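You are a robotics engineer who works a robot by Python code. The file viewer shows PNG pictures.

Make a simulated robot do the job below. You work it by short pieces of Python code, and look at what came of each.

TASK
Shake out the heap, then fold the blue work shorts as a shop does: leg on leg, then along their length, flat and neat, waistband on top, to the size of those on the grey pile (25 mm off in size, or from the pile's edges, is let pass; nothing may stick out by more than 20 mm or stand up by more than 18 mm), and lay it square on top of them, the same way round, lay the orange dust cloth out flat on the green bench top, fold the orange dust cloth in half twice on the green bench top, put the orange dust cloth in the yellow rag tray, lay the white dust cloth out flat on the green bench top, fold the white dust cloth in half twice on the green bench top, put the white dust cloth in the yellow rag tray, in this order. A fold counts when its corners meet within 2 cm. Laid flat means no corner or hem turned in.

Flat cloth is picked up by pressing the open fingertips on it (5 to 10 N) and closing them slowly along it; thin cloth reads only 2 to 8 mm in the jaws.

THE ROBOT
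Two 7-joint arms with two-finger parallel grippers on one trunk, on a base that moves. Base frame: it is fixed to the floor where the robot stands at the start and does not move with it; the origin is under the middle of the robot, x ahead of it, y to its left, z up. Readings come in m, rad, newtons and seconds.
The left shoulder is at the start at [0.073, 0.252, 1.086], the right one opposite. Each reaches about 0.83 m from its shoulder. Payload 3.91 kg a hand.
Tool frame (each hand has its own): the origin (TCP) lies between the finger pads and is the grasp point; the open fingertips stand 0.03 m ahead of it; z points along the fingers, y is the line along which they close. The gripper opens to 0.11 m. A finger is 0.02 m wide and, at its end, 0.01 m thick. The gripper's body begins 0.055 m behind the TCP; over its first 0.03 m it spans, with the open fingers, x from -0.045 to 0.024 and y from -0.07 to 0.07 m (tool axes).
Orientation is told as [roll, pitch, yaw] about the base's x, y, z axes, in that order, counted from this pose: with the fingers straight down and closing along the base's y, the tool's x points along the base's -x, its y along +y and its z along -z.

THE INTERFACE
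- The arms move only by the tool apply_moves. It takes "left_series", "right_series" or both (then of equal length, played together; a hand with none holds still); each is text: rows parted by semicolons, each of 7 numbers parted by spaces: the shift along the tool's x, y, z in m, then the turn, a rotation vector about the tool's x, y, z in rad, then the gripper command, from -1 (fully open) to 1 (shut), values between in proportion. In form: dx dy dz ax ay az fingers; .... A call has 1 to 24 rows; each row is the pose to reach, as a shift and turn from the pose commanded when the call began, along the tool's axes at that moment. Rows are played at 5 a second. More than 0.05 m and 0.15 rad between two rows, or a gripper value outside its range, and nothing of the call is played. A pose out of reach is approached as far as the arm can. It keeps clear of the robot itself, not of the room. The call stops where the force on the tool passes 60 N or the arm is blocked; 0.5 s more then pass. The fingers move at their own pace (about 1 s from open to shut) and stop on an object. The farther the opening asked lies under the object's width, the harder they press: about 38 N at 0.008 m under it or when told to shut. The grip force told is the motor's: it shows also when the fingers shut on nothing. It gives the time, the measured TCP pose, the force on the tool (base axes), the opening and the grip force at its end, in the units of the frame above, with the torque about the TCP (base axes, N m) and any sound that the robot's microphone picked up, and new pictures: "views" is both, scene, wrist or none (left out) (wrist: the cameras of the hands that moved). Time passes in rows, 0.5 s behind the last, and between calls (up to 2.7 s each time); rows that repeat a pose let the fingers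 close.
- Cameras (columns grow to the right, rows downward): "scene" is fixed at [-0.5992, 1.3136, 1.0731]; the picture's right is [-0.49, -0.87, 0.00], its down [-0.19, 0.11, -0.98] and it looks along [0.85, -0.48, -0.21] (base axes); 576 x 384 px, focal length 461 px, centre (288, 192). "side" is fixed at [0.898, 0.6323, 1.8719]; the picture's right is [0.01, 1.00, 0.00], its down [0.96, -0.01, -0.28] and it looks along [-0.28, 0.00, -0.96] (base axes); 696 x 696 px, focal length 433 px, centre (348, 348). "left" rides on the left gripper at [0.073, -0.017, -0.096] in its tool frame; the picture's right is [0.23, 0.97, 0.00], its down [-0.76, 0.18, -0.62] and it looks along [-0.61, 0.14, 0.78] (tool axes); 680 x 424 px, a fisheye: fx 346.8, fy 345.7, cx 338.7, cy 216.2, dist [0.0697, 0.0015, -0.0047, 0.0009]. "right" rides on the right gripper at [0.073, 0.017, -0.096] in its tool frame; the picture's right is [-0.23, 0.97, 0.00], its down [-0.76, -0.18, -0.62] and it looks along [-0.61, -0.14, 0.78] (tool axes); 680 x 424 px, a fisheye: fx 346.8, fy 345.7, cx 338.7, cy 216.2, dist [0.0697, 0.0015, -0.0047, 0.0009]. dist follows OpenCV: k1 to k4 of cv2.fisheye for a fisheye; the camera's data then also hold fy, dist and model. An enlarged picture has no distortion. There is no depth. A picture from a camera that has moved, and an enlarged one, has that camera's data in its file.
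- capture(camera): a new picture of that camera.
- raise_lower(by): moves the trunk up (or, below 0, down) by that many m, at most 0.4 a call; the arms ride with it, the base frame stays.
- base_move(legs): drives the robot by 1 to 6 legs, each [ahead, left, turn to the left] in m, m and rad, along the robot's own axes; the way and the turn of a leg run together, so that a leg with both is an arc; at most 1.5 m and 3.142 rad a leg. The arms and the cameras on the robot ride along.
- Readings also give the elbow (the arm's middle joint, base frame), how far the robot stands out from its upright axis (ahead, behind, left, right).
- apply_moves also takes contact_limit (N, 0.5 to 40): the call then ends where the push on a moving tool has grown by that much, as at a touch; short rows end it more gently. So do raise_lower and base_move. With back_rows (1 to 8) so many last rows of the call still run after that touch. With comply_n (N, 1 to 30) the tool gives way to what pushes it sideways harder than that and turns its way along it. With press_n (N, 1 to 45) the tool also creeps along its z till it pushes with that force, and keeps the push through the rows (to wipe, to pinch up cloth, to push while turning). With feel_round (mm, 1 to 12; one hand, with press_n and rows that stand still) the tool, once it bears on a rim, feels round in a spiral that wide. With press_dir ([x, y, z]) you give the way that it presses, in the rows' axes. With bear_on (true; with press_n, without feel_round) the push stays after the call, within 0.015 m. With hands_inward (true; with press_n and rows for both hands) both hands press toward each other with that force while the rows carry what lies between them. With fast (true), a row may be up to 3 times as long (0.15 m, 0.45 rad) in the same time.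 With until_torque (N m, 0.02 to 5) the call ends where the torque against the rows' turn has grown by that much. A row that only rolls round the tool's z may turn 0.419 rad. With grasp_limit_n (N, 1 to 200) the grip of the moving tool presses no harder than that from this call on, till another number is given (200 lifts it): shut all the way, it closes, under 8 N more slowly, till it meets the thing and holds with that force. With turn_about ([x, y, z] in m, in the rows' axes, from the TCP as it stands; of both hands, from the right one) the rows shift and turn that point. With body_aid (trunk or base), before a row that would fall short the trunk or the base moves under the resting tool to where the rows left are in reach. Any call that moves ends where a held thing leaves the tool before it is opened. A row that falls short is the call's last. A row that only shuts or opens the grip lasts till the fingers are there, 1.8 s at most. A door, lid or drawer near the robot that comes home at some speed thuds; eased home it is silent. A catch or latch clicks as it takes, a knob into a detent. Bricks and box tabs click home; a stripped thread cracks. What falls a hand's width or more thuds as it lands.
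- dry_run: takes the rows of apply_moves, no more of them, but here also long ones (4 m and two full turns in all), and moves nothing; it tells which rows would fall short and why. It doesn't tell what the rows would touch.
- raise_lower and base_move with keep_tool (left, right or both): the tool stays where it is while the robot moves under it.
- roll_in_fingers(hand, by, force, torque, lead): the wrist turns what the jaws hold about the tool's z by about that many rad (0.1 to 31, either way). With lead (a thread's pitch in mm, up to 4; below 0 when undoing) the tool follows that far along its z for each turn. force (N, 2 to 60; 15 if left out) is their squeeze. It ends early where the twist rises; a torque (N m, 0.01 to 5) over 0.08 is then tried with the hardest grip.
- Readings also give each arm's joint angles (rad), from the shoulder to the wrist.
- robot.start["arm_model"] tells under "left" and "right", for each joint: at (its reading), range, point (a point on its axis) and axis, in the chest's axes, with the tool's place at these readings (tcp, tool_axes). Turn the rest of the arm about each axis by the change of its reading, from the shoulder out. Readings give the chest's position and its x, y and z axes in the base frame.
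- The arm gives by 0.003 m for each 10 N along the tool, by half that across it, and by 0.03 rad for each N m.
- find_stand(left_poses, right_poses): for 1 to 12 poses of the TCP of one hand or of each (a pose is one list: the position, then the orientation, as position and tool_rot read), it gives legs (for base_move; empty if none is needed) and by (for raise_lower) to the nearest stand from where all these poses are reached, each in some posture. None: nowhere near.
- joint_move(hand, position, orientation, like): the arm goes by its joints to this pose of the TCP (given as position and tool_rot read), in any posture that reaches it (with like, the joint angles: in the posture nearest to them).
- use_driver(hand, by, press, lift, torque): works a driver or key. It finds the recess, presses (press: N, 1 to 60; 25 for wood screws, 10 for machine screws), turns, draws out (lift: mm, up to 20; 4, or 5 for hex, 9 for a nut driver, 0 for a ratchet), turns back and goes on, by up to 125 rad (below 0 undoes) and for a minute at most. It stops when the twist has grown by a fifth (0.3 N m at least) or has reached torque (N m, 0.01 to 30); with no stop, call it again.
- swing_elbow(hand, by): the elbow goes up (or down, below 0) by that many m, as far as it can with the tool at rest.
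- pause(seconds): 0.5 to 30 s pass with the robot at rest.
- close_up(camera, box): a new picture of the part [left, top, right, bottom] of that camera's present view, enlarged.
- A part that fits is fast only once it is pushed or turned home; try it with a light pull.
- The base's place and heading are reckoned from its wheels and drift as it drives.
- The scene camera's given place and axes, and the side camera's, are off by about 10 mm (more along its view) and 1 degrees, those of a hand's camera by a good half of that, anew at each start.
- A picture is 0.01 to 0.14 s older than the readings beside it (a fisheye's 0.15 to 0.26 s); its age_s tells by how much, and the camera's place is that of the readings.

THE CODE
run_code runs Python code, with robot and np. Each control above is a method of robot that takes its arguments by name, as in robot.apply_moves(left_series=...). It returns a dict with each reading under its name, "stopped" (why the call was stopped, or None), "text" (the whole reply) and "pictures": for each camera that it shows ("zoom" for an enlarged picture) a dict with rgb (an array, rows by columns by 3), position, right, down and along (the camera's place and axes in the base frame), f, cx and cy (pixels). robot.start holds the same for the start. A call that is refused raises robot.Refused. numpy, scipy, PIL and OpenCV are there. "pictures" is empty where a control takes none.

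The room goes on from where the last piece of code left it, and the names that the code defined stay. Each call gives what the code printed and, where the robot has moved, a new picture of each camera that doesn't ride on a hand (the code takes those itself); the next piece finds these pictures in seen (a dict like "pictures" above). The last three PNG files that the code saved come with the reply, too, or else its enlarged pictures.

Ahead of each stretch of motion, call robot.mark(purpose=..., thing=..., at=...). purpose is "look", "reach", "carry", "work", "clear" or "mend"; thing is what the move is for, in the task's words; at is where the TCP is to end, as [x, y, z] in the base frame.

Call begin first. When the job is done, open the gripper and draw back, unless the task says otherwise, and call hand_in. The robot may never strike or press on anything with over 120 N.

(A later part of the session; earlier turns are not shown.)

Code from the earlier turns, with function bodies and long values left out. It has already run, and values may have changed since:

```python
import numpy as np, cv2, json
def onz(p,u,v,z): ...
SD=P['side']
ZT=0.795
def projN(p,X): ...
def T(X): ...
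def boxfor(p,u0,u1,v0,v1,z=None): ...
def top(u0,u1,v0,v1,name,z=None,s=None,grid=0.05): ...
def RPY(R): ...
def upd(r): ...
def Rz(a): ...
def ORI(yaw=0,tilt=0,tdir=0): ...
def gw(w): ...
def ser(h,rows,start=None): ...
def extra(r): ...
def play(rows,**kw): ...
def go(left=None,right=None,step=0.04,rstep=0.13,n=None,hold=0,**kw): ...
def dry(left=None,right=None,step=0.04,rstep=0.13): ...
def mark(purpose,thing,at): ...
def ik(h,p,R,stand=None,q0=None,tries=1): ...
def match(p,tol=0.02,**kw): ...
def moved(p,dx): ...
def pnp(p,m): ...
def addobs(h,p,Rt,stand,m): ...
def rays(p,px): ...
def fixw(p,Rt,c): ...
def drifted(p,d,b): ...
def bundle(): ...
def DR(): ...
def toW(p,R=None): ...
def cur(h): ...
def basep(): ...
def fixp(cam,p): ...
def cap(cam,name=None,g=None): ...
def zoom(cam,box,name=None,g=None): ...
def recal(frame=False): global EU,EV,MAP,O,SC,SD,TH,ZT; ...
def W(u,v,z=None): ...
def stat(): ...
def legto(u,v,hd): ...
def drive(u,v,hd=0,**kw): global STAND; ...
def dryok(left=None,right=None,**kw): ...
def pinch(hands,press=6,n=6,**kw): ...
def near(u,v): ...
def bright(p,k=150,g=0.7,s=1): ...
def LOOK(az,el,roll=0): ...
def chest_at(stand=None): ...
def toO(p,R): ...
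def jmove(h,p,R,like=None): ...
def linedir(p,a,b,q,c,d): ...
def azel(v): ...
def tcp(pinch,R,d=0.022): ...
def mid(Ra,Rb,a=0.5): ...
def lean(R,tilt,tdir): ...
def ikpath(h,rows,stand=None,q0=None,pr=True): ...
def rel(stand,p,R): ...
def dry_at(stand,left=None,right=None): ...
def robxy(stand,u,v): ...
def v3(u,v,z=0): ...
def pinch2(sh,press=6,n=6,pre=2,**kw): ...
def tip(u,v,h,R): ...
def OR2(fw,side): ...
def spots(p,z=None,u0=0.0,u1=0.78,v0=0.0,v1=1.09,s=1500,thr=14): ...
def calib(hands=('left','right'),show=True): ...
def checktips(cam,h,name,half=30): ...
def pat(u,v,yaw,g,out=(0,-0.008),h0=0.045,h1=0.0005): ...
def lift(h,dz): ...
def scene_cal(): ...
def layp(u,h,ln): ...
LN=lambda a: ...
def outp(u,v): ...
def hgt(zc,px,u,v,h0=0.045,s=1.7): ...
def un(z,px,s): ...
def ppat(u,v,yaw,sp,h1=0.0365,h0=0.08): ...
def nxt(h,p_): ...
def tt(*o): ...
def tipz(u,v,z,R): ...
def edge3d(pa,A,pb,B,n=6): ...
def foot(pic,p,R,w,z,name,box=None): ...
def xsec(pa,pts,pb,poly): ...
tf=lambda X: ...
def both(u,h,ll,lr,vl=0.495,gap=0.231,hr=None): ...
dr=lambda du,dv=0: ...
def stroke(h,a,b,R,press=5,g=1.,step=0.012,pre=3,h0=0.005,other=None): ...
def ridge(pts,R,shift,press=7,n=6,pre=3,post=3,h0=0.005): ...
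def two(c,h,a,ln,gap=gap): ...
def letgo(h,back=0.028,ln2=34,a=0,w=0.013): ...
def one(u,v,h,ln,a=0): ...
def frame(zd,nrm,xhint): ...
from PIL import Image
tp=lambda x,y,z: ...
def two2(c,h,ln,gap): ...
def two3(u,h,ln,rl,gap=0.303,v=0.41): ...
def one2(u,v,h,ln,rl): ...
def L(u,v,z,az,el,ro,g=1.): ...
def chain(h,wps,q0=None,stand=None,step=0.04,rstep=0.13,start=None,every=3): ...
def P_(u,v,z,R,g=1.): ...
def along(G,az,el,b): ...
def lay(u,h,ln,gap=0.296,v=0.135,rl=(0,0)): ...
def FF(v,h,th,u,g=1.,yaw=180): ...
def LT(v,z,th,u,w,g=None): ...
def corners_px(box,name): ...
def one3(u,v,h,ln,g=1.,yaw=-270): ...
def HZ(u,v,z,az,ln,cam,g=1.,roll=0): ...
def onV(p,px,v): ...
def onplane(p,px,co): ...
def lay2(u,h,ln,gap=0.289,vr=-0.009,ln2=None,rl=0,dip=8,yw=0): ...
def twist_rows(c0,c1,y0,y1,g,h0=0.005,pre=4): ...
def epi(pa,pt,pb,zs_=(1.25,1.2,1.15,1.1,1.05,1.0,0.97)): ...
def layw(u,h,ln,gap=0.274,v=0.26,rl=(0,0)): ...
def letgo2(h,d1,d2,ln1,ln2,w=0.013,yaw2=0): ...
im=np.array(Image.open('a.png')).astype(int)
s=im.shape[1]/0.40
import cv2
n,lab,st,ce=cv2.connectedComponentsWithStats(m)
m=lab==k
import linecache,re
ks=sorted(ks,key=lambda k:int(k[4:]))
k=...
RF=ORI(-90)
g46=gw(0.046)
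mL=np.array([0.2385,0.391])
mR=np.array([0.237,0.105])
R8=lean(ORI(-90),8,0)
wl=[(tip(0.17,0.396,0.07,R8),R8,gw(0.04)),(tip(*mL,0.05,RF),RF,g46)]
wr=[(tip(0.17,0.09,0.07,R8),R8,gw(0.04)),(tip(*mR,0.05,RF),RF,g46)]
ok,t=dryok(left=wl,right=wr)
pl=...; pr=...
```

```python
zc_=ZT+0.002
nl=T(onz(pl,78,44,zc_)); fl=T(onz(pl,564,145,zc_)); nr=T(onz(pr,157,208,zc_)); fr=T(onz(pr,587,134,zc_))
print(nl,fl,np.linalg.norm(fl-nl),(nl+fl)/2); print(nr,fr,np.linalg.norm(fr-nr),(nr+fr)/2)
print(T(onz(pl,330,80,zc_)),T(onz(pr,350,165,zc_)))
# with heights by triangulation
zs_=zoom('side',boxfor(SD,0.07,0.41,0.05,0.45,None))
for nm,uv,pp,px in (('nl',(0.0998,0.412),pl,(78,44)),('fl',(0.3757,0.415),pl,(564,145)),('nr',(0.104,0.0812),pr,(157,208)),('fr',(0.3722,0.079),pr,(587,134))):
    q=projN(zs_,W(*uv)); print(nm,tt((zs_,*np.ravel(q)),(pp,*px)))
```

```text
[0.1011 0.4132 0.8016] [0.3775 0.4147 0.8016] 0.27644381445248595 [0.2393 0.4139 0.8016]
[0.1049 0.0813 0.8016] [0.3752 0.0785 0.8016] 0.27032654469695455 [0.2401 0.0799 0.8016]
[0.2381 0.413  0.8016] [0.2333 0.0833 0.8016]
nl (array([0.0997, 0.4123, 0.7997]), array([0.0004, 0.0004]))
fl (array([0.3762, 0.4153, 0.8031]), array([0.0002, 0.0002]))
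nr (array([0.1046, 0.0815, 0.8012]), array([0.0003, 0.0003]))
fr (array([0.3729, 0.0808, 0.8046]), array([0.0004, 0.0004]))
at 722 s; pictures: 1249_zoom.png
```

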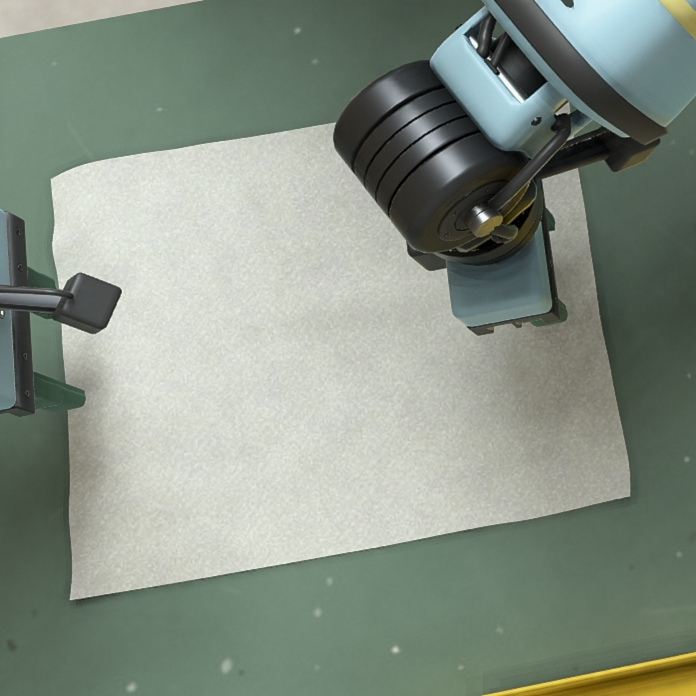

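```python
mL=np.array([0.2375,0.391]); mR=np.array([0.237,0.1045])
mark('reach','white dust cloth',tip(*mR,0.002,RF))
go(left=[(tip(*mL,0.007,RF),RF,None)],right=[(tip(*mR,0.007,RF),RF,None)],step=0.02)
r=ridge({'left':mL,'right':mR},RF,np.zeros(2),n=8); stat()
pl=cap('left','a.png',g=0.7); pr=cap('right','b.png',g=0.7); zt=top(0.05,0.42,0.03,0.47,'c.png',grid=0.02)
```

```text
>> left joints allow a turn about the tool's z of: [2.443, -3.491] | right joints allow a turn about the tool's z of: [3.84, -2.094] | stops so far: 1, the hardest at 62 N
>> left joints allow a turn about the tool's z of: [2.443, -3.491] | right joints allow a turn about the tool's z of: [3.84, -2.094] | stops so far: 1, the hardest at 62 N
left T [0.2374 0.3903 0.831 ] rpy [  1.  -0. -75.] F [0.2, 1.0, 6.0] w 0.0025 gf 37.3 q [ 2.15  0.13 -1.86  1.24  1.7  -1.31 -0.48]
right T [0.2391 0.1051 0.8317] rpy [  0.   0. -75.] F [-2.4, 0.0, 7.5] w 0.0024 gf 35.0 q [ 1.94  0.75 -1.52  1.51 -1.68  1.5  -0.82]
base [-0.334   0.3775] -0.2 chest [-0.2825  0.3745  1.0977] t 727.3
at 727 s; pictures: scene, side, a.png, b.png, c.png
```

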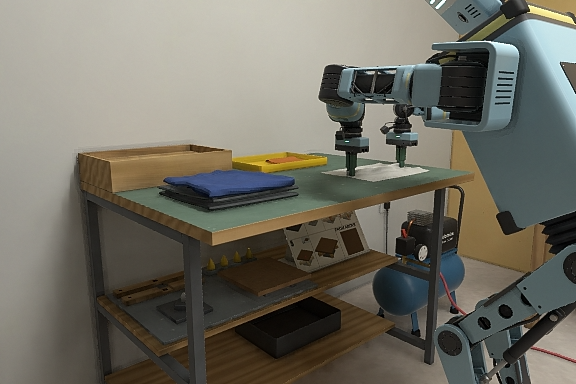

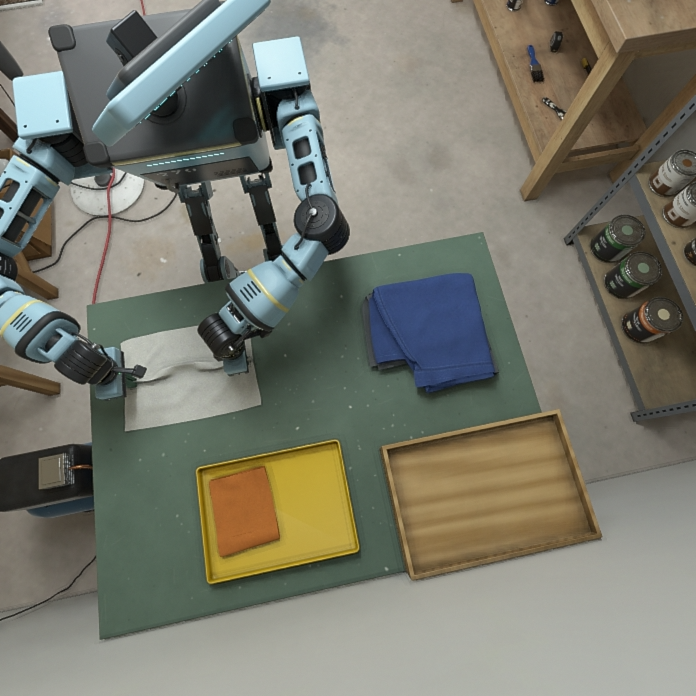

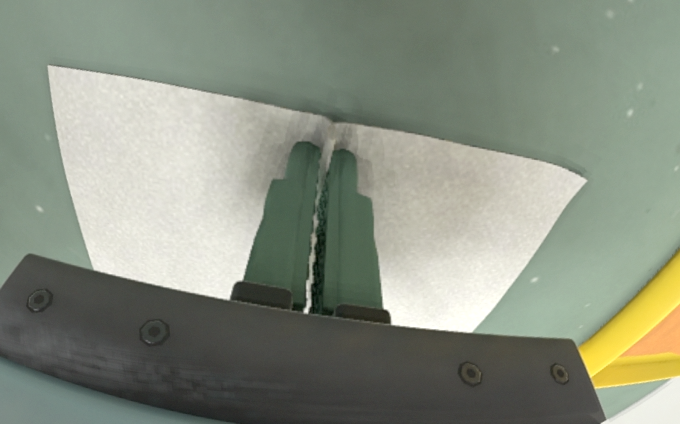

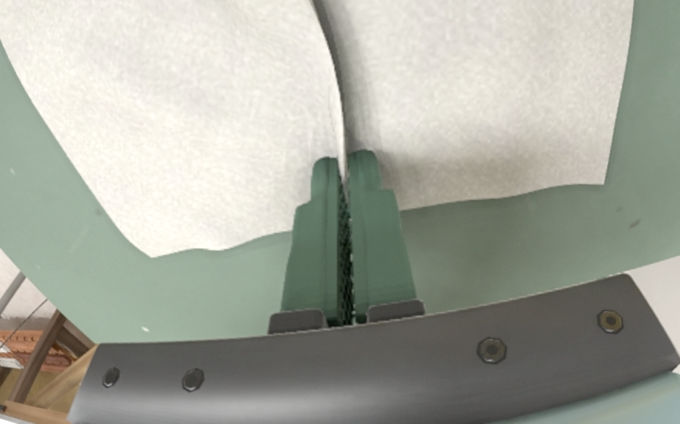

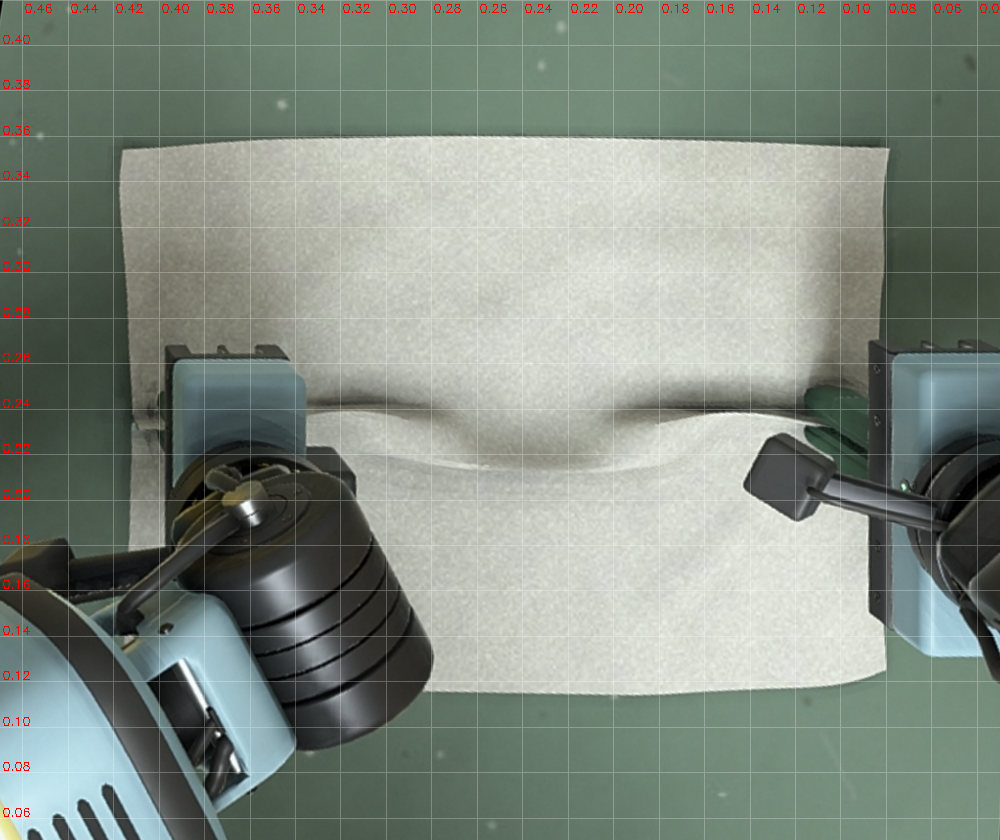

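```python
qL=T(cur('left')[0])[:2]; qR=T(cur('right')[0])[:2]; gap=np.linalg.norm(qL-qR); print(qL,qR,gap)
for n_,pp,px,q in (('nl',pl,(47,65),qL),('fl',pl,(587,180),qL),('nr',pr,(151,258),qR),('fr',pr,(604,185),qR)):
    print(n_,(T(onz(pp,*px,zc_))[:2]-q))
gp=0.287
path=[lay(0.2365,0.04,0,gap=gp,v=0.2477),lay(0.25,0.105,5,gap=gp,v=0.243),lay(0.283,0.165,18,gap=gp,v=0.20),lay(0.32,0.17,32,gap=gp+0.001,v=0.135)]
wl=[a for a,b in path]; wr=[b for a,b in path]
ok,t=dryok(left=wl,right=wr); print(t)
if ok:
    mark('work','white dust cloth',wr[-1][0])
    go(left=wl,right=wr,step=0.024,rstep=0.1); stat()
    za=zoom('scene',[300,90,460,197],'a.png',g=1.1); zb=zoom('side',[20,330,240,480],'b.png',g=1.0); zr=cap('right','c.png')
```

```text
[0.2374 0.3903] [0.2391 0.1051] 0.28519461776127547
nl [-0.1163  0.0274]
fl [0.1195 0.0262]
nr [-0.1131 -0.0243]
fr [ 0.1188 -0.0274]
every row is in reach
>> left joints allow a turn about the tool's z of: [2.618, -3.316] | right joints allow a turn about the tool's z of: [4.014, -1.92] | stops so far: 1, the hardest at 62 N
left T [0.3097 0.2783 0.9899] rpy [ 31.   0. -75.] F [0.3, -0.8, 0.0] w 0.0025 gf 37.2 q [ 2.39 -0.17 -1.84  0.99  1.47 -1.25 -0.35]
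right T [ 0.3036 -0.0084  0.9929] rpy [ 32.  -0. -75.] F [0.2, 0.0, 0.7] w 0.0024 gf 35.1 q [ 2.11  1.02 -1.39  1.59 -1.87  1.29 -0.99]
base [-0.334   0.3775] -0.2 chest [-0.2808  0.3741  1.0986] t 730.0
at 731 s; pictures: scene, side, a.png, b.png, c.png
```

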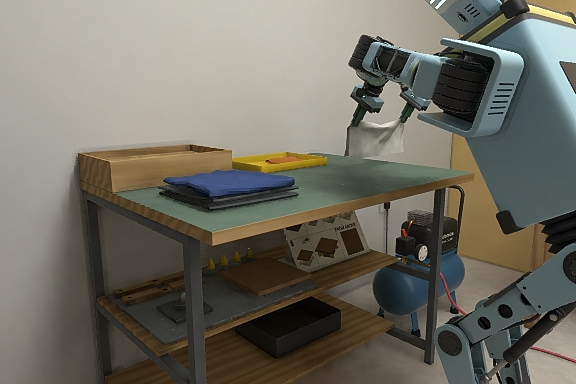

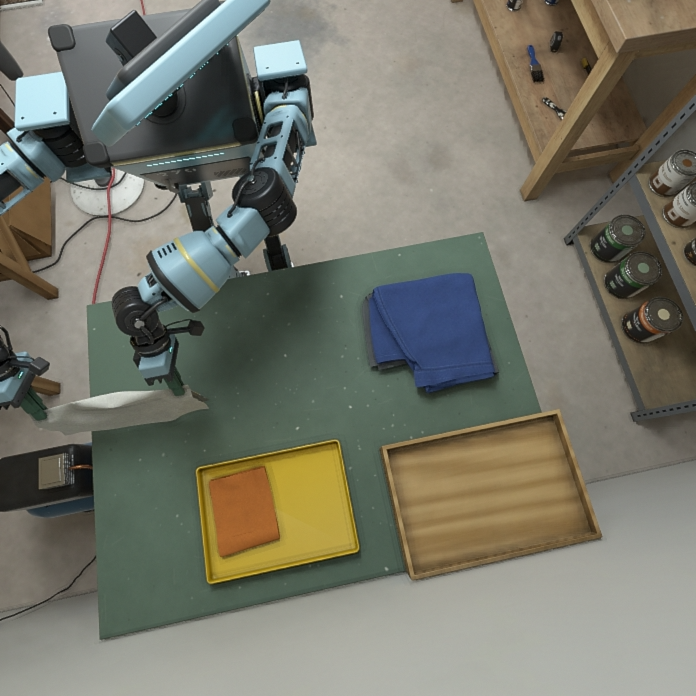

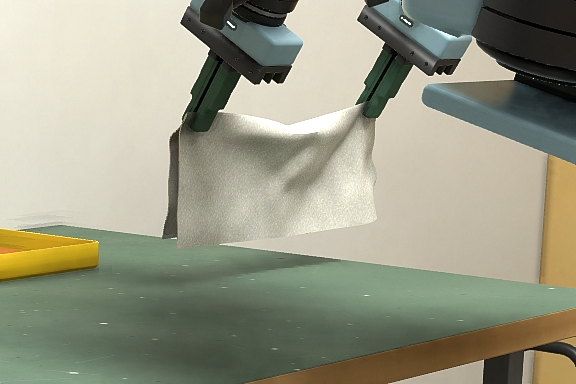

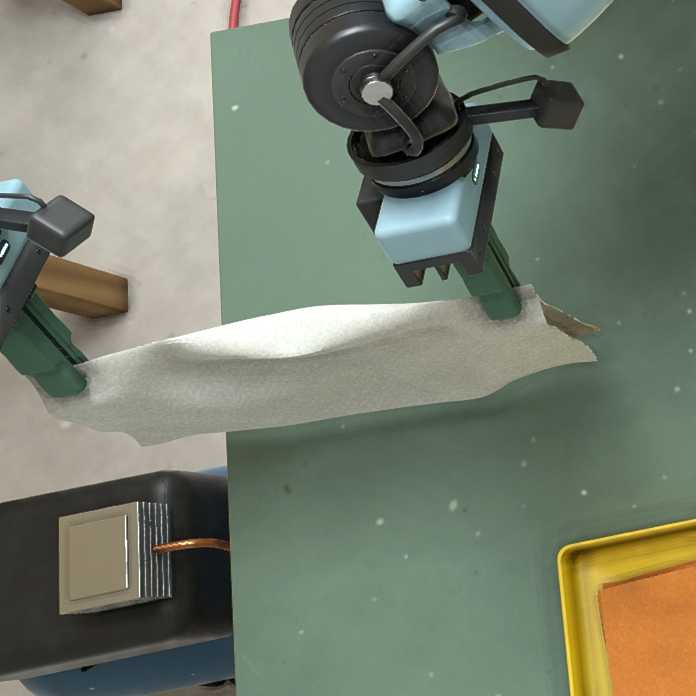

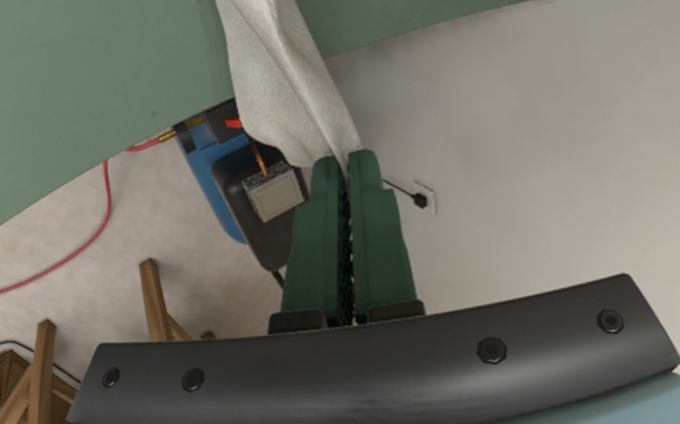

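```python
uf=0.15; kw=dict(gap=0.2935,v=0.1375)
a,b=lay(uf+0.172,0.145,33,**kw)
mark('work','white dust cloth',lay(uf,0.014,45,**kw)[1][0])
go(left=[a],right=[b],step=0.012,rstep=0.08); stat()
za=zoom('scene',[330,105,420,175],'a.png',g=1.1); zb=zoom('side',[20,360,230,450],'b.png',g=1.0); zr=cap('right','c.png')
```

```text
>> left joints allow a turn about the tool's z of: [2.618, -3.316] | right joints allow a turn about the tool's z of: [4.014, -2.094] | stops so far: 1, the hardest at 62 N
left T [0.3084 0.2835 0.9707] rpy [ 33.   0. -75.] F [-0.7, -0.6, 0.4] w 0.0025 gf 37.3 q [ 2.37 -0.14 -1.87  1.07  1.41 -1.21 -0.28]
right T [ 0.3066 -0.0078  0.9676] rpy [ 33.  -0. -75.] F [0.1, 0.0, 0.7] w 0.0024 gf 35.4 q [ 2.06  1.03 -1.4   1.6  -1.9   1.23 -0.97]
base [-0.334   0.3775] -0.2 chest [-0.2808  0.3741  1.0986] t 732.2
at 733 s; pictures: scene, side, a.png, b.png, c.png
```

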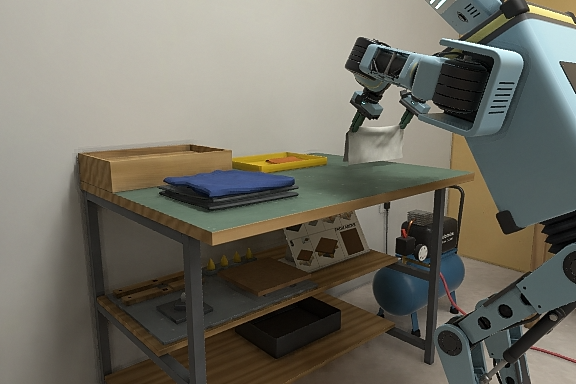

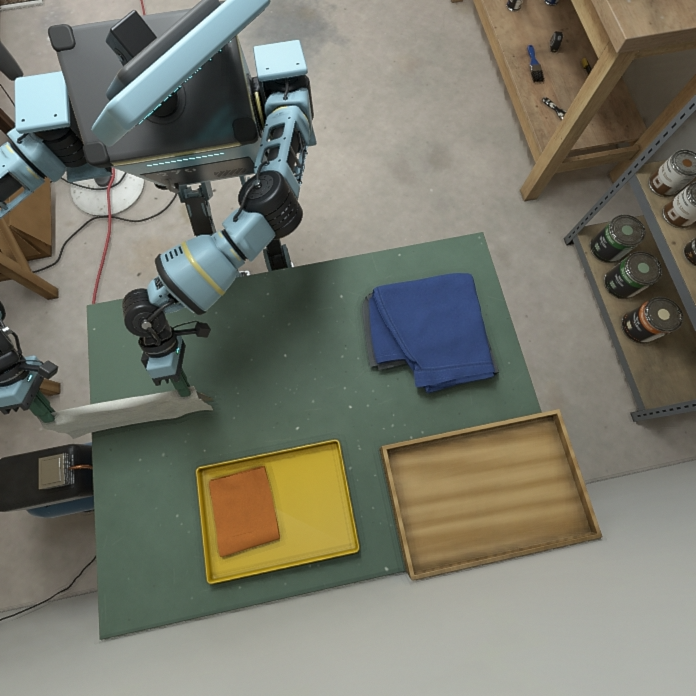

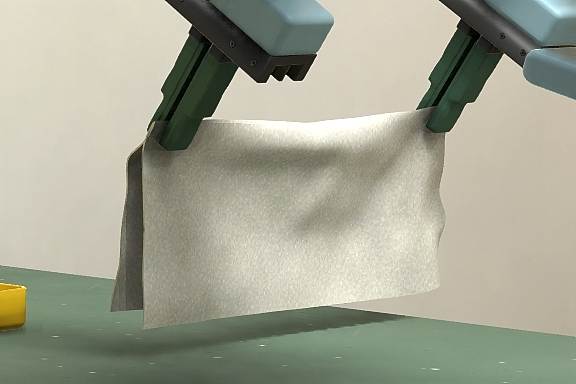

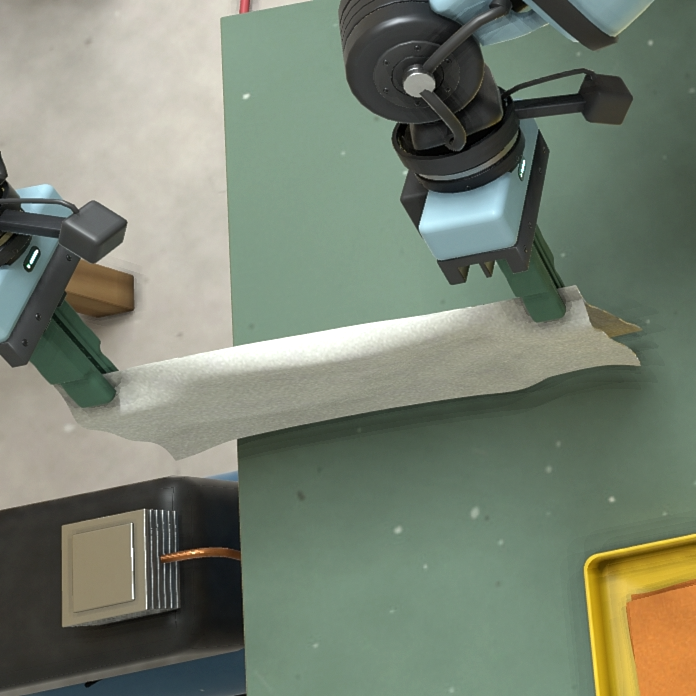

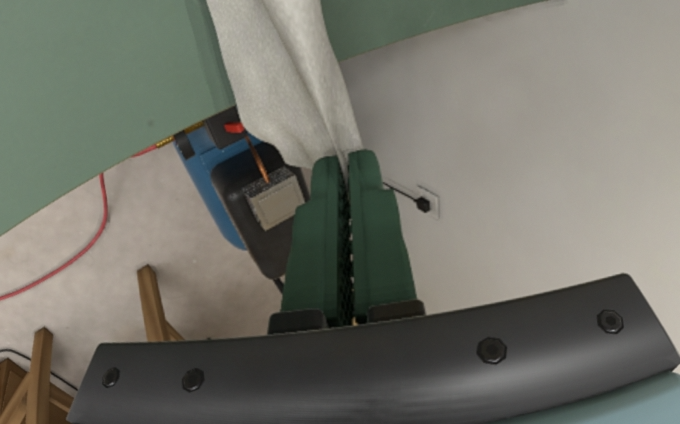

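```python
kw=dict(gap=0.2945,v=0.138)
SS=[lay(uf+0.168,0.125,33,**kw),lay(uf+0.143,0.103,36,**kw),lay(uf+0.085,0.058,41,**kw),lay(uf+0.03,0.026,44,**kw),lay(uf,0.014,45,**kw)]
ok,t=dryok(left=[s[0] for s in SS],right=[s[1] for s in SS]); print(t)
if ok:
    mark('work','white dust cloth',SS[-1][1][0])
    r=go(left=[s[0] for s in SS],right=[s[1] for s in SS],step=0.018,rstep=0.08); stat()
    zb=top(0.06,0.32,-0.12,0.36,'b.png',z=ZT+0.003); za=zoom('scene',[350,130,490,223],'a.png',g=1.1); zr=cap('right','c.png')
```

```text
every row is in reach
>> left joints allow a turn about the tool's z of: [0.175, -3.665] | right joints allow a turn about the tool's z of: [3.316, -2.618] | stops so far: 1, the hardest at 62 N
left T [0.1331 0.2866 0.8333] rpy [ 45.  -0. -75.] F [0.1, -0.8, 0.1] w 0.0025 gf 37.4 q [ 2.32 -0.19 -2.1   1.8   0.92 -1.36  0.65]
right T [ 0.1292 -0.009   0.835 ] rpy [ 45.   0. -76.] F [-0.9, 0.3, 0.0] w 0.0024 gf 34.8 q [ 1.64  1.51 -1.52  2.32 -2.66  0.86 -0.33]
base [-0.334   0.3775] -0.2 chest [-0.2814  0.3752  1.0966] t 735.8
at 736 s; pictures: scene, side, b.png, a.png, c.png
```

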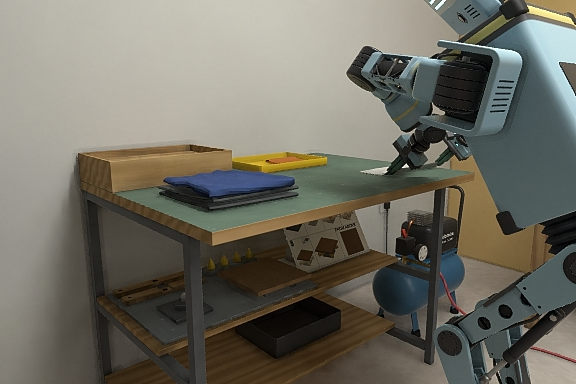

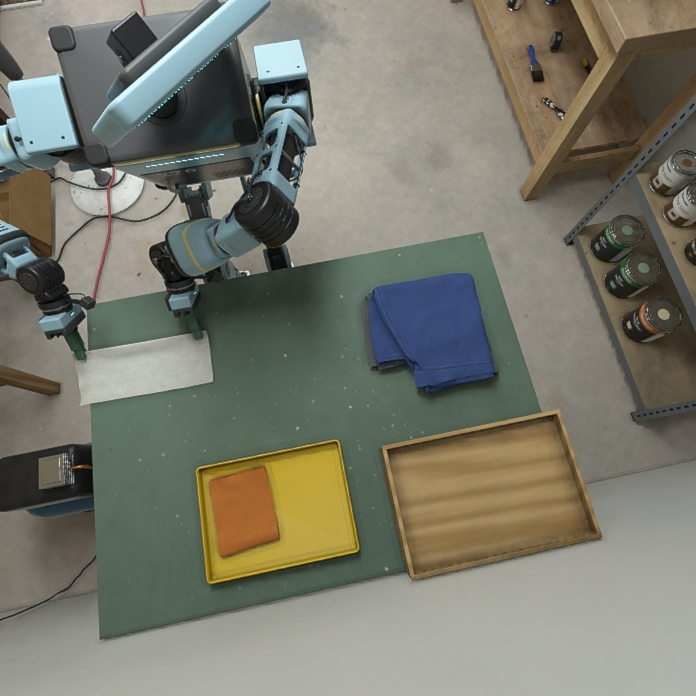

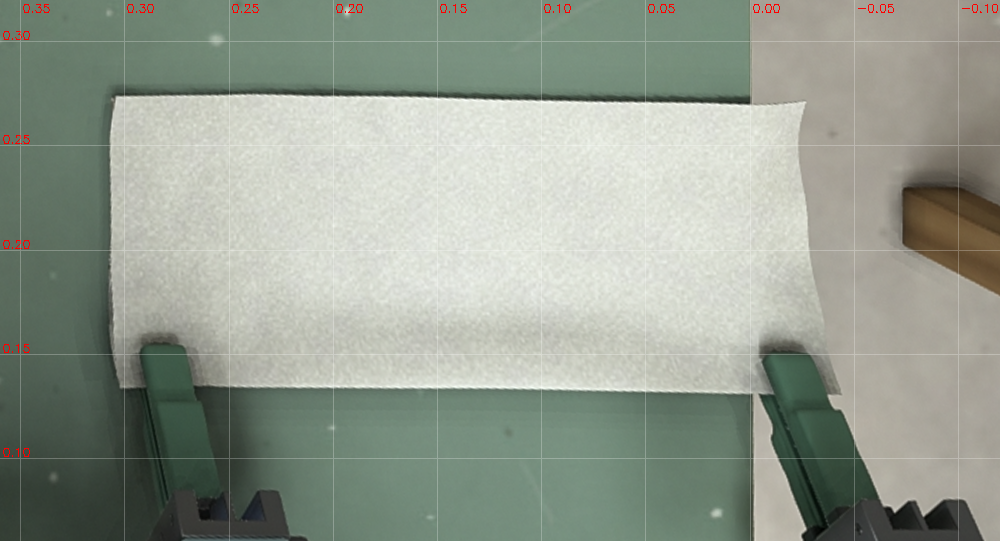

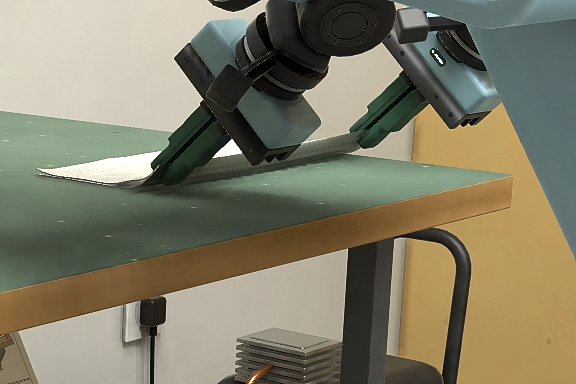

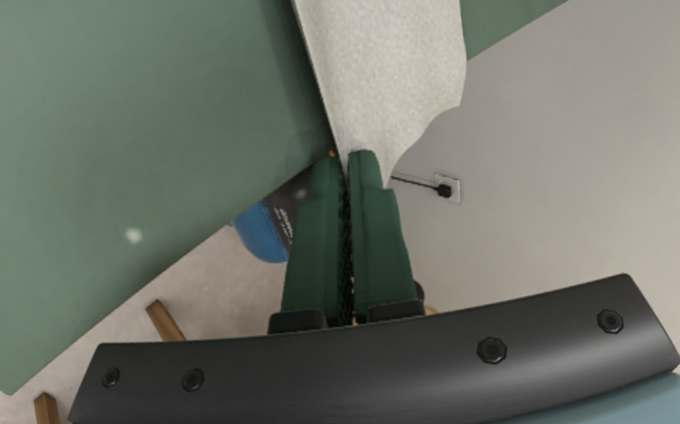

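```python
u=0.203; Rm=ORI(-135,45,45); Rp=lean(ORI(-90),18,0)
ll=letgo('left'); lr=letgo('right')
wl=[(tip(0.125,0.36,0.10,lean(ORI(-90),28,0)),lean(ORI(-90),28,0),gw(0.02)),(tip(0.17,0.5,0.17,Rp),Rp,gw(0.02)),(tip(0.21,0.60,0.19,Rp),Rp,gw(0.02))]
wr=[(tip(0.115,-0.055,0.05,mid(lr[-1][1],Rm,0.5)),mid(lr[-1][1],Rm,0.5),gw(0.025)),(tip(0.135,-0.09,0.05,Rm),Rm,gw(0.04)),FF(-0.072,0.008,70,u,gw(0.056))]
ok,t=dryok(left=ll+wl,right=lr+wr); print(t)
if ok:
    mark('clear','white dust cloth',lr[-1][0])
    r=go(left=ll,right=lr,step=0.012,rstep=0.08)
    mark('reach','white dust cloth',wr[-1][0])
    r=go(left=wl,right=wr,step=0.03,rstep=0.12)
stat()
zb=top(0.08,0.32,-0.12,0.36,'b.png',z=ZT+0.003); zc=zoom('right',[230,0,480,280],'c.png',g=1.1); za=zoom('scene',[350,140,470,200],'a.png',g=1.1)
```

```text
right hand would fall short: row 22 (row 22: the arm is stretched; short by 0.004 m and 0.035 rad; the last pose is in reach with the trunk moved by -0.05 m; with body_aid the robot looks for a place from which the rows are in reach)
left T [0.1331 0.2866 0.8333] rpy [ 45.  -0. -75.] F [0.1, -0.8, 0.1] w 0.0025 gf 37.4 q [ 2.32 -0.19 -2.1   1.8   0.92 -1.36  0.65]
right T [ 0.1292 -0.009   0.835 ] rpy [ 45.   0. -76.] F [-0.9, 0.3, 0.0] w 0.0024 gf 34.8 q [ 1.64  1.51 -1.52  2.32 -2.66  0.86 -0.33]
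base [-0.334   0.3775] -0.2 chest [-0.2814  0.3752  1.0966] t 735.8
at 736 s; pictures: scene, side, b.png, c.png, a.png
```

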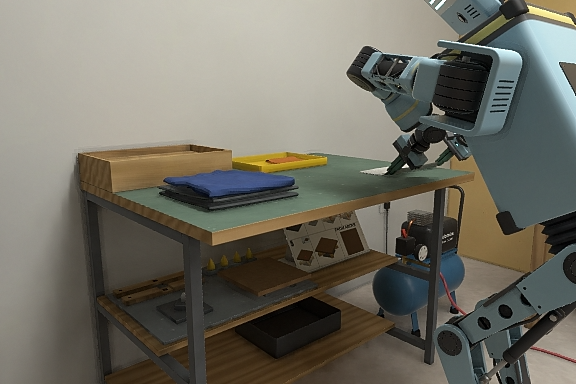

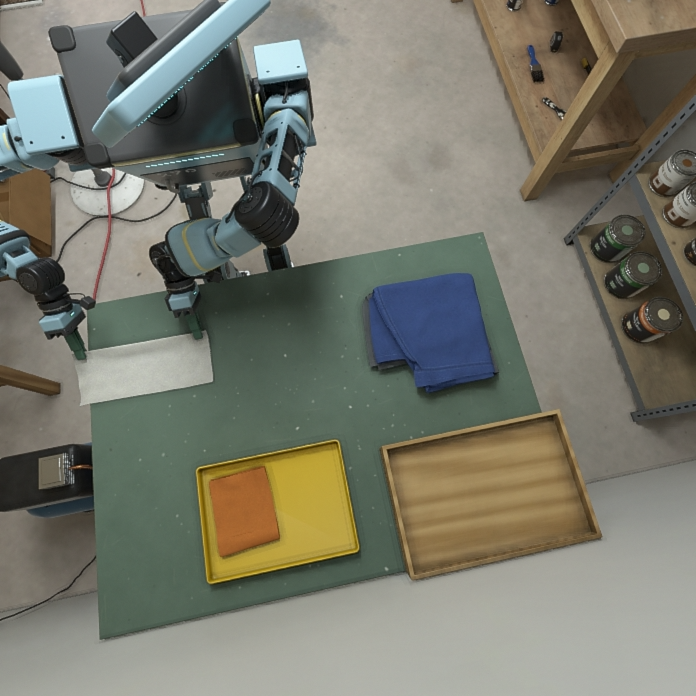

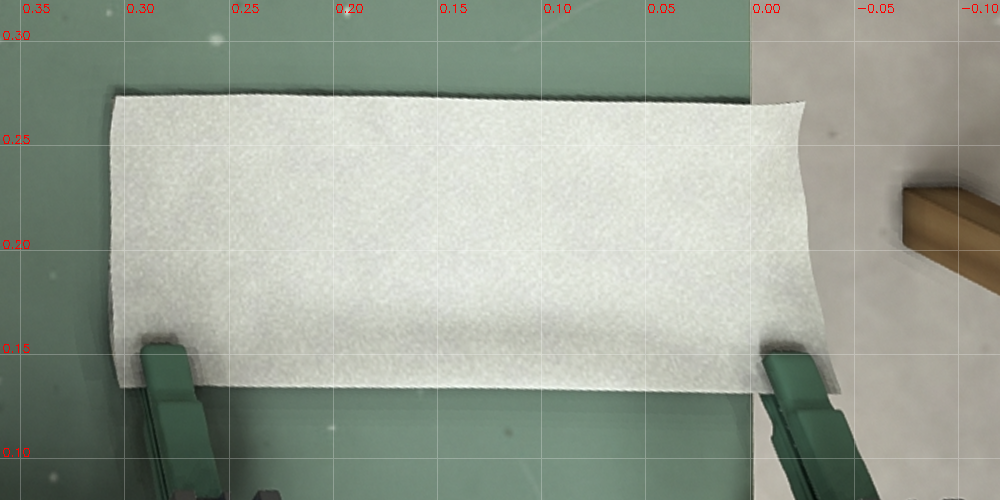

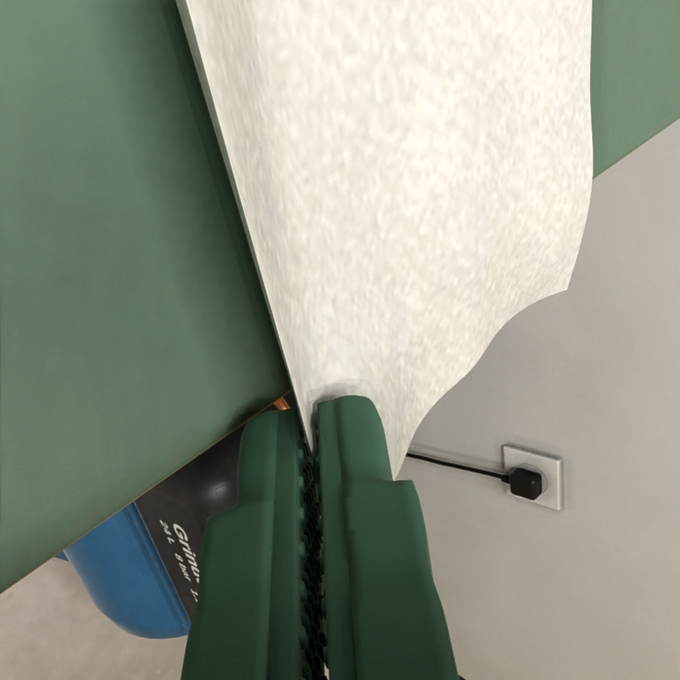

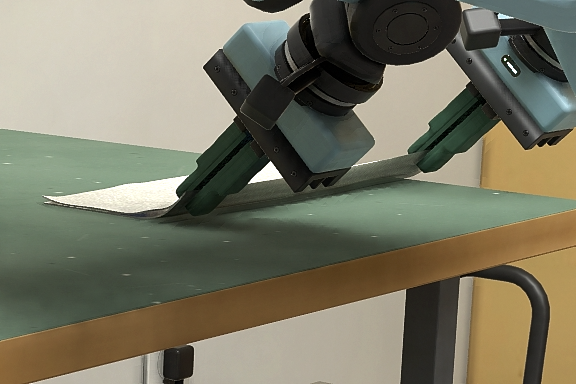

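```python
def ovh(u,v0=-0.066):
    return [(tip(0.115+(u-0.203),-0.055,0.05,mid(lr[-1][1],Rm,0.5)),mid(lr[-1][1],Rm,0.5),gw(0.025)),(tip(0.135+(u-0.203),-0.085,0.05,Rm),Rm,gw(0.04)),FF(v0,0.008,70,u,gw(0.056)),LT(-0.045,0.766,77,u,0.056),LT(-0.011,0.766,79,u,0.056),LT(-0.007,0.801,78,u,0.04)]
for u in (0.203,0.19,0.18):
    print(u); chain('right',lr+ovh(u),every=3); print(dryok(right=lr+ovh(u))[1])
```

```text
0.203
0 [ 0.14 -0.01  0.82] 0.0 [ 1.63  1.55 -1.53  2.36 -2.67  0.86 -0.31] [-0.23 -0.21  1.07]
3 [ 0.11 -0.02  0.84] 0.0 [ 1.73  1.62 -1.44  2.31 -2.08  0.91 -0.58] [-0.25 -0.21  1.09]
6 [ 0.12 -0.06  0.85] 0.0 [ 1.76  1.71 -1.44  2.11 -1.56  0.77 -0.79] [-0.28 -0.21  1.1 ]
9 [ 0.13 -0.08  0.85] 0.0 [ 1.79  1.7  -1.51  1.89 -1.08  0.74 -0.98] [-0.28 -0.21  1.09]
12 [ 0.15 -0.08  0.85] 0.0 [ 1.8   1.56 -1.52  1.64 -0.83  0.95 -0.9 ] [-0.23 -0.21  1.08]
15 [ 0.17 -0.08  0.84] 0.0 [ 1.81  1.34 -1.53  1.28 -0.66  1.26 -0.77] [-0.17 -0.19  1.06]
18 [ 0.19 -0.08  0.82] 0.0 [ 1.77  1.08 -1.55  0.82 -0.49  1.58 -0.65] [-0.09 -0.16  1.03]
21 [ 0.2  -0.05  0.8 ] 0.005 [ 1.65  0.73 -1.5   0.19 -0.34  1.96 -0.57] [-0.02 -0.08  0.97]
23 [ 0.2  -0.    0.82] 0.0 [ 1.62  0.93 -1.45  0.73 -0.27  1.69 -0.44] [-0.07 -0.13  0.98]
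worst 0.005
right hand would fall short: row 22 (row 22: the arm is stretched; short by 0.009 m and 0.052 rad; another posture of the arm reaches the last pose; with body_aid the robot looks for a place from which the rows are in reach)
0.19
0 [ 0.14 -0.01  0.82] 0.0 [ 1.63  1.55 -1.53  2.36 -2.67  0.86 -0.31] [-0.23 -0.21  1.07]
3 [ 0.11 -0.02  0.84] 0.0 [ 1.73  1.63 -1.44  2.32 -2.08  0.91 -0.58] [-0.25 -0.21  1.09]
6 [ 0.1  -0.06  0.85] 0.0 [ 1.76  1.75 -1.45  2.15 -1.56  0.76 -0.8 ] [-0.29 -0.21  1.1 ]
9 [ 0.11 -0.08  0.85] 0.0 [ 1.8   1.74 -1.53  1.93 -1.07  0.73 -0.99] [-0.29 -0.21  1.1 ]
12 [ 0.13 -0.08  0.85] 0.0 [ 1.82  1.6  -1.54  1.68 -0.82  0.94 -0.91] [-0.25 -0.21  1.08]
15 [ 0.16 -0.08  0.84] 0.0 [ 1.81  1.38 -1.55  1.33 -0.65  1.24 -0.78] [-0.18 -0.2   1.06]
18 [ 0.18 -0.08  0.82] 0.0 [ 1.77  1.14 -1.56  0.91 -0.48  1.54 -0.65] [-0.11 -0.17  1.03]
21 [ 0.19 -0.05  0.8 ] 0.0 [ 1.64  0.83 -1.53  0.38 -0.3   1.89 -0.55] [-0.05 -0.1   0.98]
23 [ 0.19 -0.    0.82] 0.0 [ 1.62  0.99 -1.49  0.83 -0.23  1.64 -0.45] [-0.08 -0.14  0.99]
worst 0
every row is in reach
0.18
0 [ 0.14 -0.01  0.82] 0.0 [ 1.63  1.55 -1.53  2.36 -2.67  0.86 -0.31] [-0.23 -0.21  1.07]
3 [ 0.11 -0.02  0.84] 0.0 [ 1.72  1.64 -1.44  2.33 -2.09  0.9  -0.58] [-0.26 -0.21  1.09]
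6 [ 0.09 -0.06  0.85] 0.0 [ 1.75  1.78 -1.46  2.18 -1.56  0.74 -0.8 ] [-0.3  -0.21  1.1 ]
9 [ 0.1  -0.08  0.85] 0.0 [ 1.8   1.76 -1.54  1.95 -1.07  0.72 -1.  ] [-0.3  -0.21  1.1 ]
12 [ 0.12 -0.08  0.85] 0.0 [ 1.82  1.63 -1.55  1.71 -0.82  0.93 -0.92] [-0.26 -0.21  1.08]
15 [ 0.15 -0.08  0.84] 0.0 [ 1.81  1.41 -1.56  1.37 -0.65  1.23 -0.78] [-0.19 -0.2   1.06]
18 [ 0.17 -0.08  0.82] 0.0 [ 1.77  1.18 -1.58  0.97 -0.47  1.52 -0.65] [-0.12 -0.17  1.03]
21 [ 0.18 -0.05  0.8 ] 0.0 [ 1.63  0.92 -1.56  0.54 -0.27  1.81 -0.55] [-0.06 -0.12  0.98]
23 [ 0.18 -0.    0.82] 0.0 [ 1.63  1.03 -1.53  0.9  -0.21  1.61 -0.46] [-0.09 -0.15  1.  ]
worst 0
every row is in reach
at 736 s; pictures: scene, side
```

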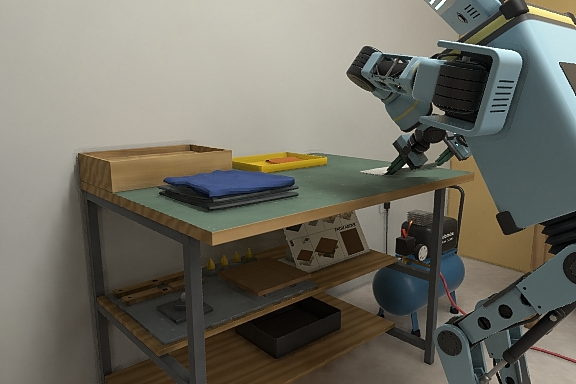

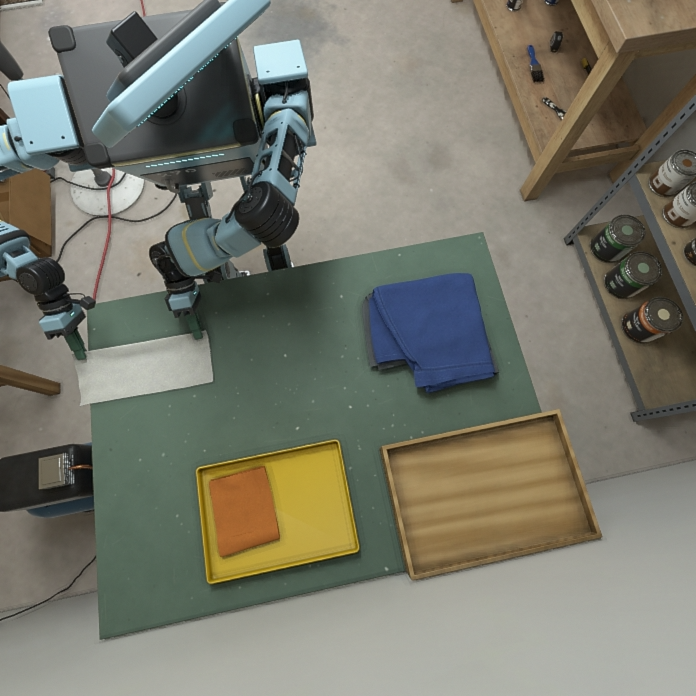

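```python
uf=0.13
a,b=lay(uf,0.0135,45,**kw)
def letgo_from(w_,back=0.028,ln2=34,w=0.013):
    p,R=w_[:2]; t=T(p+0.03*R[:,2]); f=np.array([1.,0]); R2=lean(ORI(-90),ln2,0)
    return [(p+[0,0,0.002],R,gw(w)),(tipz(*(t[:2]-back*0.55*f),t[2]+0.003,R),R,gw(w+0.003)),(tipz(*(t[:2]-back*1.3*f),t[2]+0.012,R2),R2,gw(w+0.003))]
ll=letgo_from(a); lr=letgo_from(b)
u=0.183
wl=[(tip(0.115,0.36,0.10,lean(ORI(-90),28,0)),lean(ORI(-90),28,0),gw(0.02)),(tip(0.17,0.5,0.17,Rp),Rp,gw(0.02)),(tip(0.21,0.60,0.19,Rp),Rp,gw(0.02))]
wr=ovh(u)[:3]
chain('right',[b]+lr,step=0.012,every=1); chain('left',[a]+ll,step=0.012,every=1)
ok,t=dryok(left=[a]+ll,right=[b]+lr,step=0.01); print(t)
ok2,t=dryok(left=[a]+ll+wl,right=[b]+lr+wr); print(t)
if ok and ok2:
    mark('work','white dust cloth',b[0])
    r=go(left=[a],right=[b],step=0.012)
    mark('clear','white dust cloth',lr[-1][0])
    r=go(left=ll,right=lr,step=0.012,rstep=0.08)
    mark('reach','white dust cloth',wr[-1][0])
    r=go(left=wl,right=wr,step=0.03,rstep=0.12)
stat()
zb=top(0.08,0.32,-0.12,0.36,'b.png',z=ZT+0.003); zc=zoom('right',[230,0,480,280],'c.png',g=1.1); za=zoom('scene',[350,140,470,200],'a.png',g=1.1)
```

```text
0 [ 0.14 -0.01  0.81] 0.0 [ 1.63  1.55 -1.54  2.35 -2.69  0.85 -0.31] [-0.23 -0.21  1.07]
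1 [ 0.13 -0.01  0.81] 0.0 [ 1.62  1.56 -1.54  2.37 -2.7   0.85 -0.3 ] [-0.24 -0.21  1.07]
2 [ 0.13 -0.01  0.82] 0.0 [ 1.62  1.57 -1.54  2.38 -2.69  0.86 -0.31] [-0.24 -0.21  1.07]
3 [ 0.11 -0.01  0.82] 0.0 [ 1.61  1.6  -1.55  2.42 -2.72  0.85 -0.29] [-0.25 -0.21  1.08]
4 [ 0.1  -0.01  0.82] 0.0 [ 1.64  1.61 -1.51  2.42 -2.52  0.91 -0.41] [-0.25 -0.21  1.08]
5 [ 0.09 -0.01  0.83] 0.0 [ 1.68  1.61 -1.46  2.43 -2.33  0.99 -0.52] [-0.25 -0.21  1.08]
worst 0
0 [0.14 0.29 0.81] 0.0 [ 2.32 -0.21 -2.1   1.83  0.92 -1.39  0.68] [0.05 0.53 1.14]
1 [0.13 0.29 0.81] 0.0 [ 2.32 -0.21 -2.09  1.85  0.92 -1.4   0.7 ] [0.05 0.53 1.14]
2 [0.13 0.29 0.82] 0.0 [ 2.33 -0.21 -2.09  1.85  0.93 -1.41  0.7 ] [0.05 0.53 1.14]
3 [0.12 0.29 0.82] 0.0 [ 2.33 -0.22 -2.08  1.88  0.93 -1.44  0.73] [0.05 0.53 1.14]
4 [0.11 0.29 0.82] 0.0 [ 2.33 -0.19 -2.03  1.89  1.01 -1.41  0.67] [0.05 0.54 1.14]
5 [0.1  0.29 0.83] 0.0 [ 2.33 -0.15 -1.97  1.89  1.11 -1.38  0.6 ] [0.06 0.55 1.15]
worst 0
every row is in reach
every row is in reach
>> left joints allow a turn about the tool's z of: [0.0, -3.665] | right joints allow a turn about the tool's z of: [3.316, -2.618] | stops so far: 1, the hardest at 62 N
>> left joints allow a turn about the tool's z of: [0.524, -2.967] | right joints allow a turn about the tool's z of: [3.491, -2.443] | stops so far: 1, the hardest at 62 N
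>> left joints allow a turn about the tool's z of: [2.443, -3.491] | right joints allow a turn about the tool's z of: [3.665, -2.443] | stops so far: 1, the hardest at 62 N
left T [0.2015 0.6024 1.015 ] rpy [ 18.  -0. -75.] F [-0.4, 0.2, 0.3] w 0.0193 gf 0.1 q [ 2.53  0.84 -1.79  1.91  1.6  -1.41 -0.51]
right T [ 0.1832 -0.0943  0.819 ] rpy [ -70.    0. -165.] F [0.1, 0.0, -0.9] w 0.0556 gf 0.1 q [ 1.68  0.94 -1.57  0.56 -0.33  1.78 -0.53]
base [-0.334   0.3775] -0.2 chest [-0.2816  0.3755  1.0994] t 745.1
at 745 s; pictures: scene, side, b.png, c.png, a.png
```

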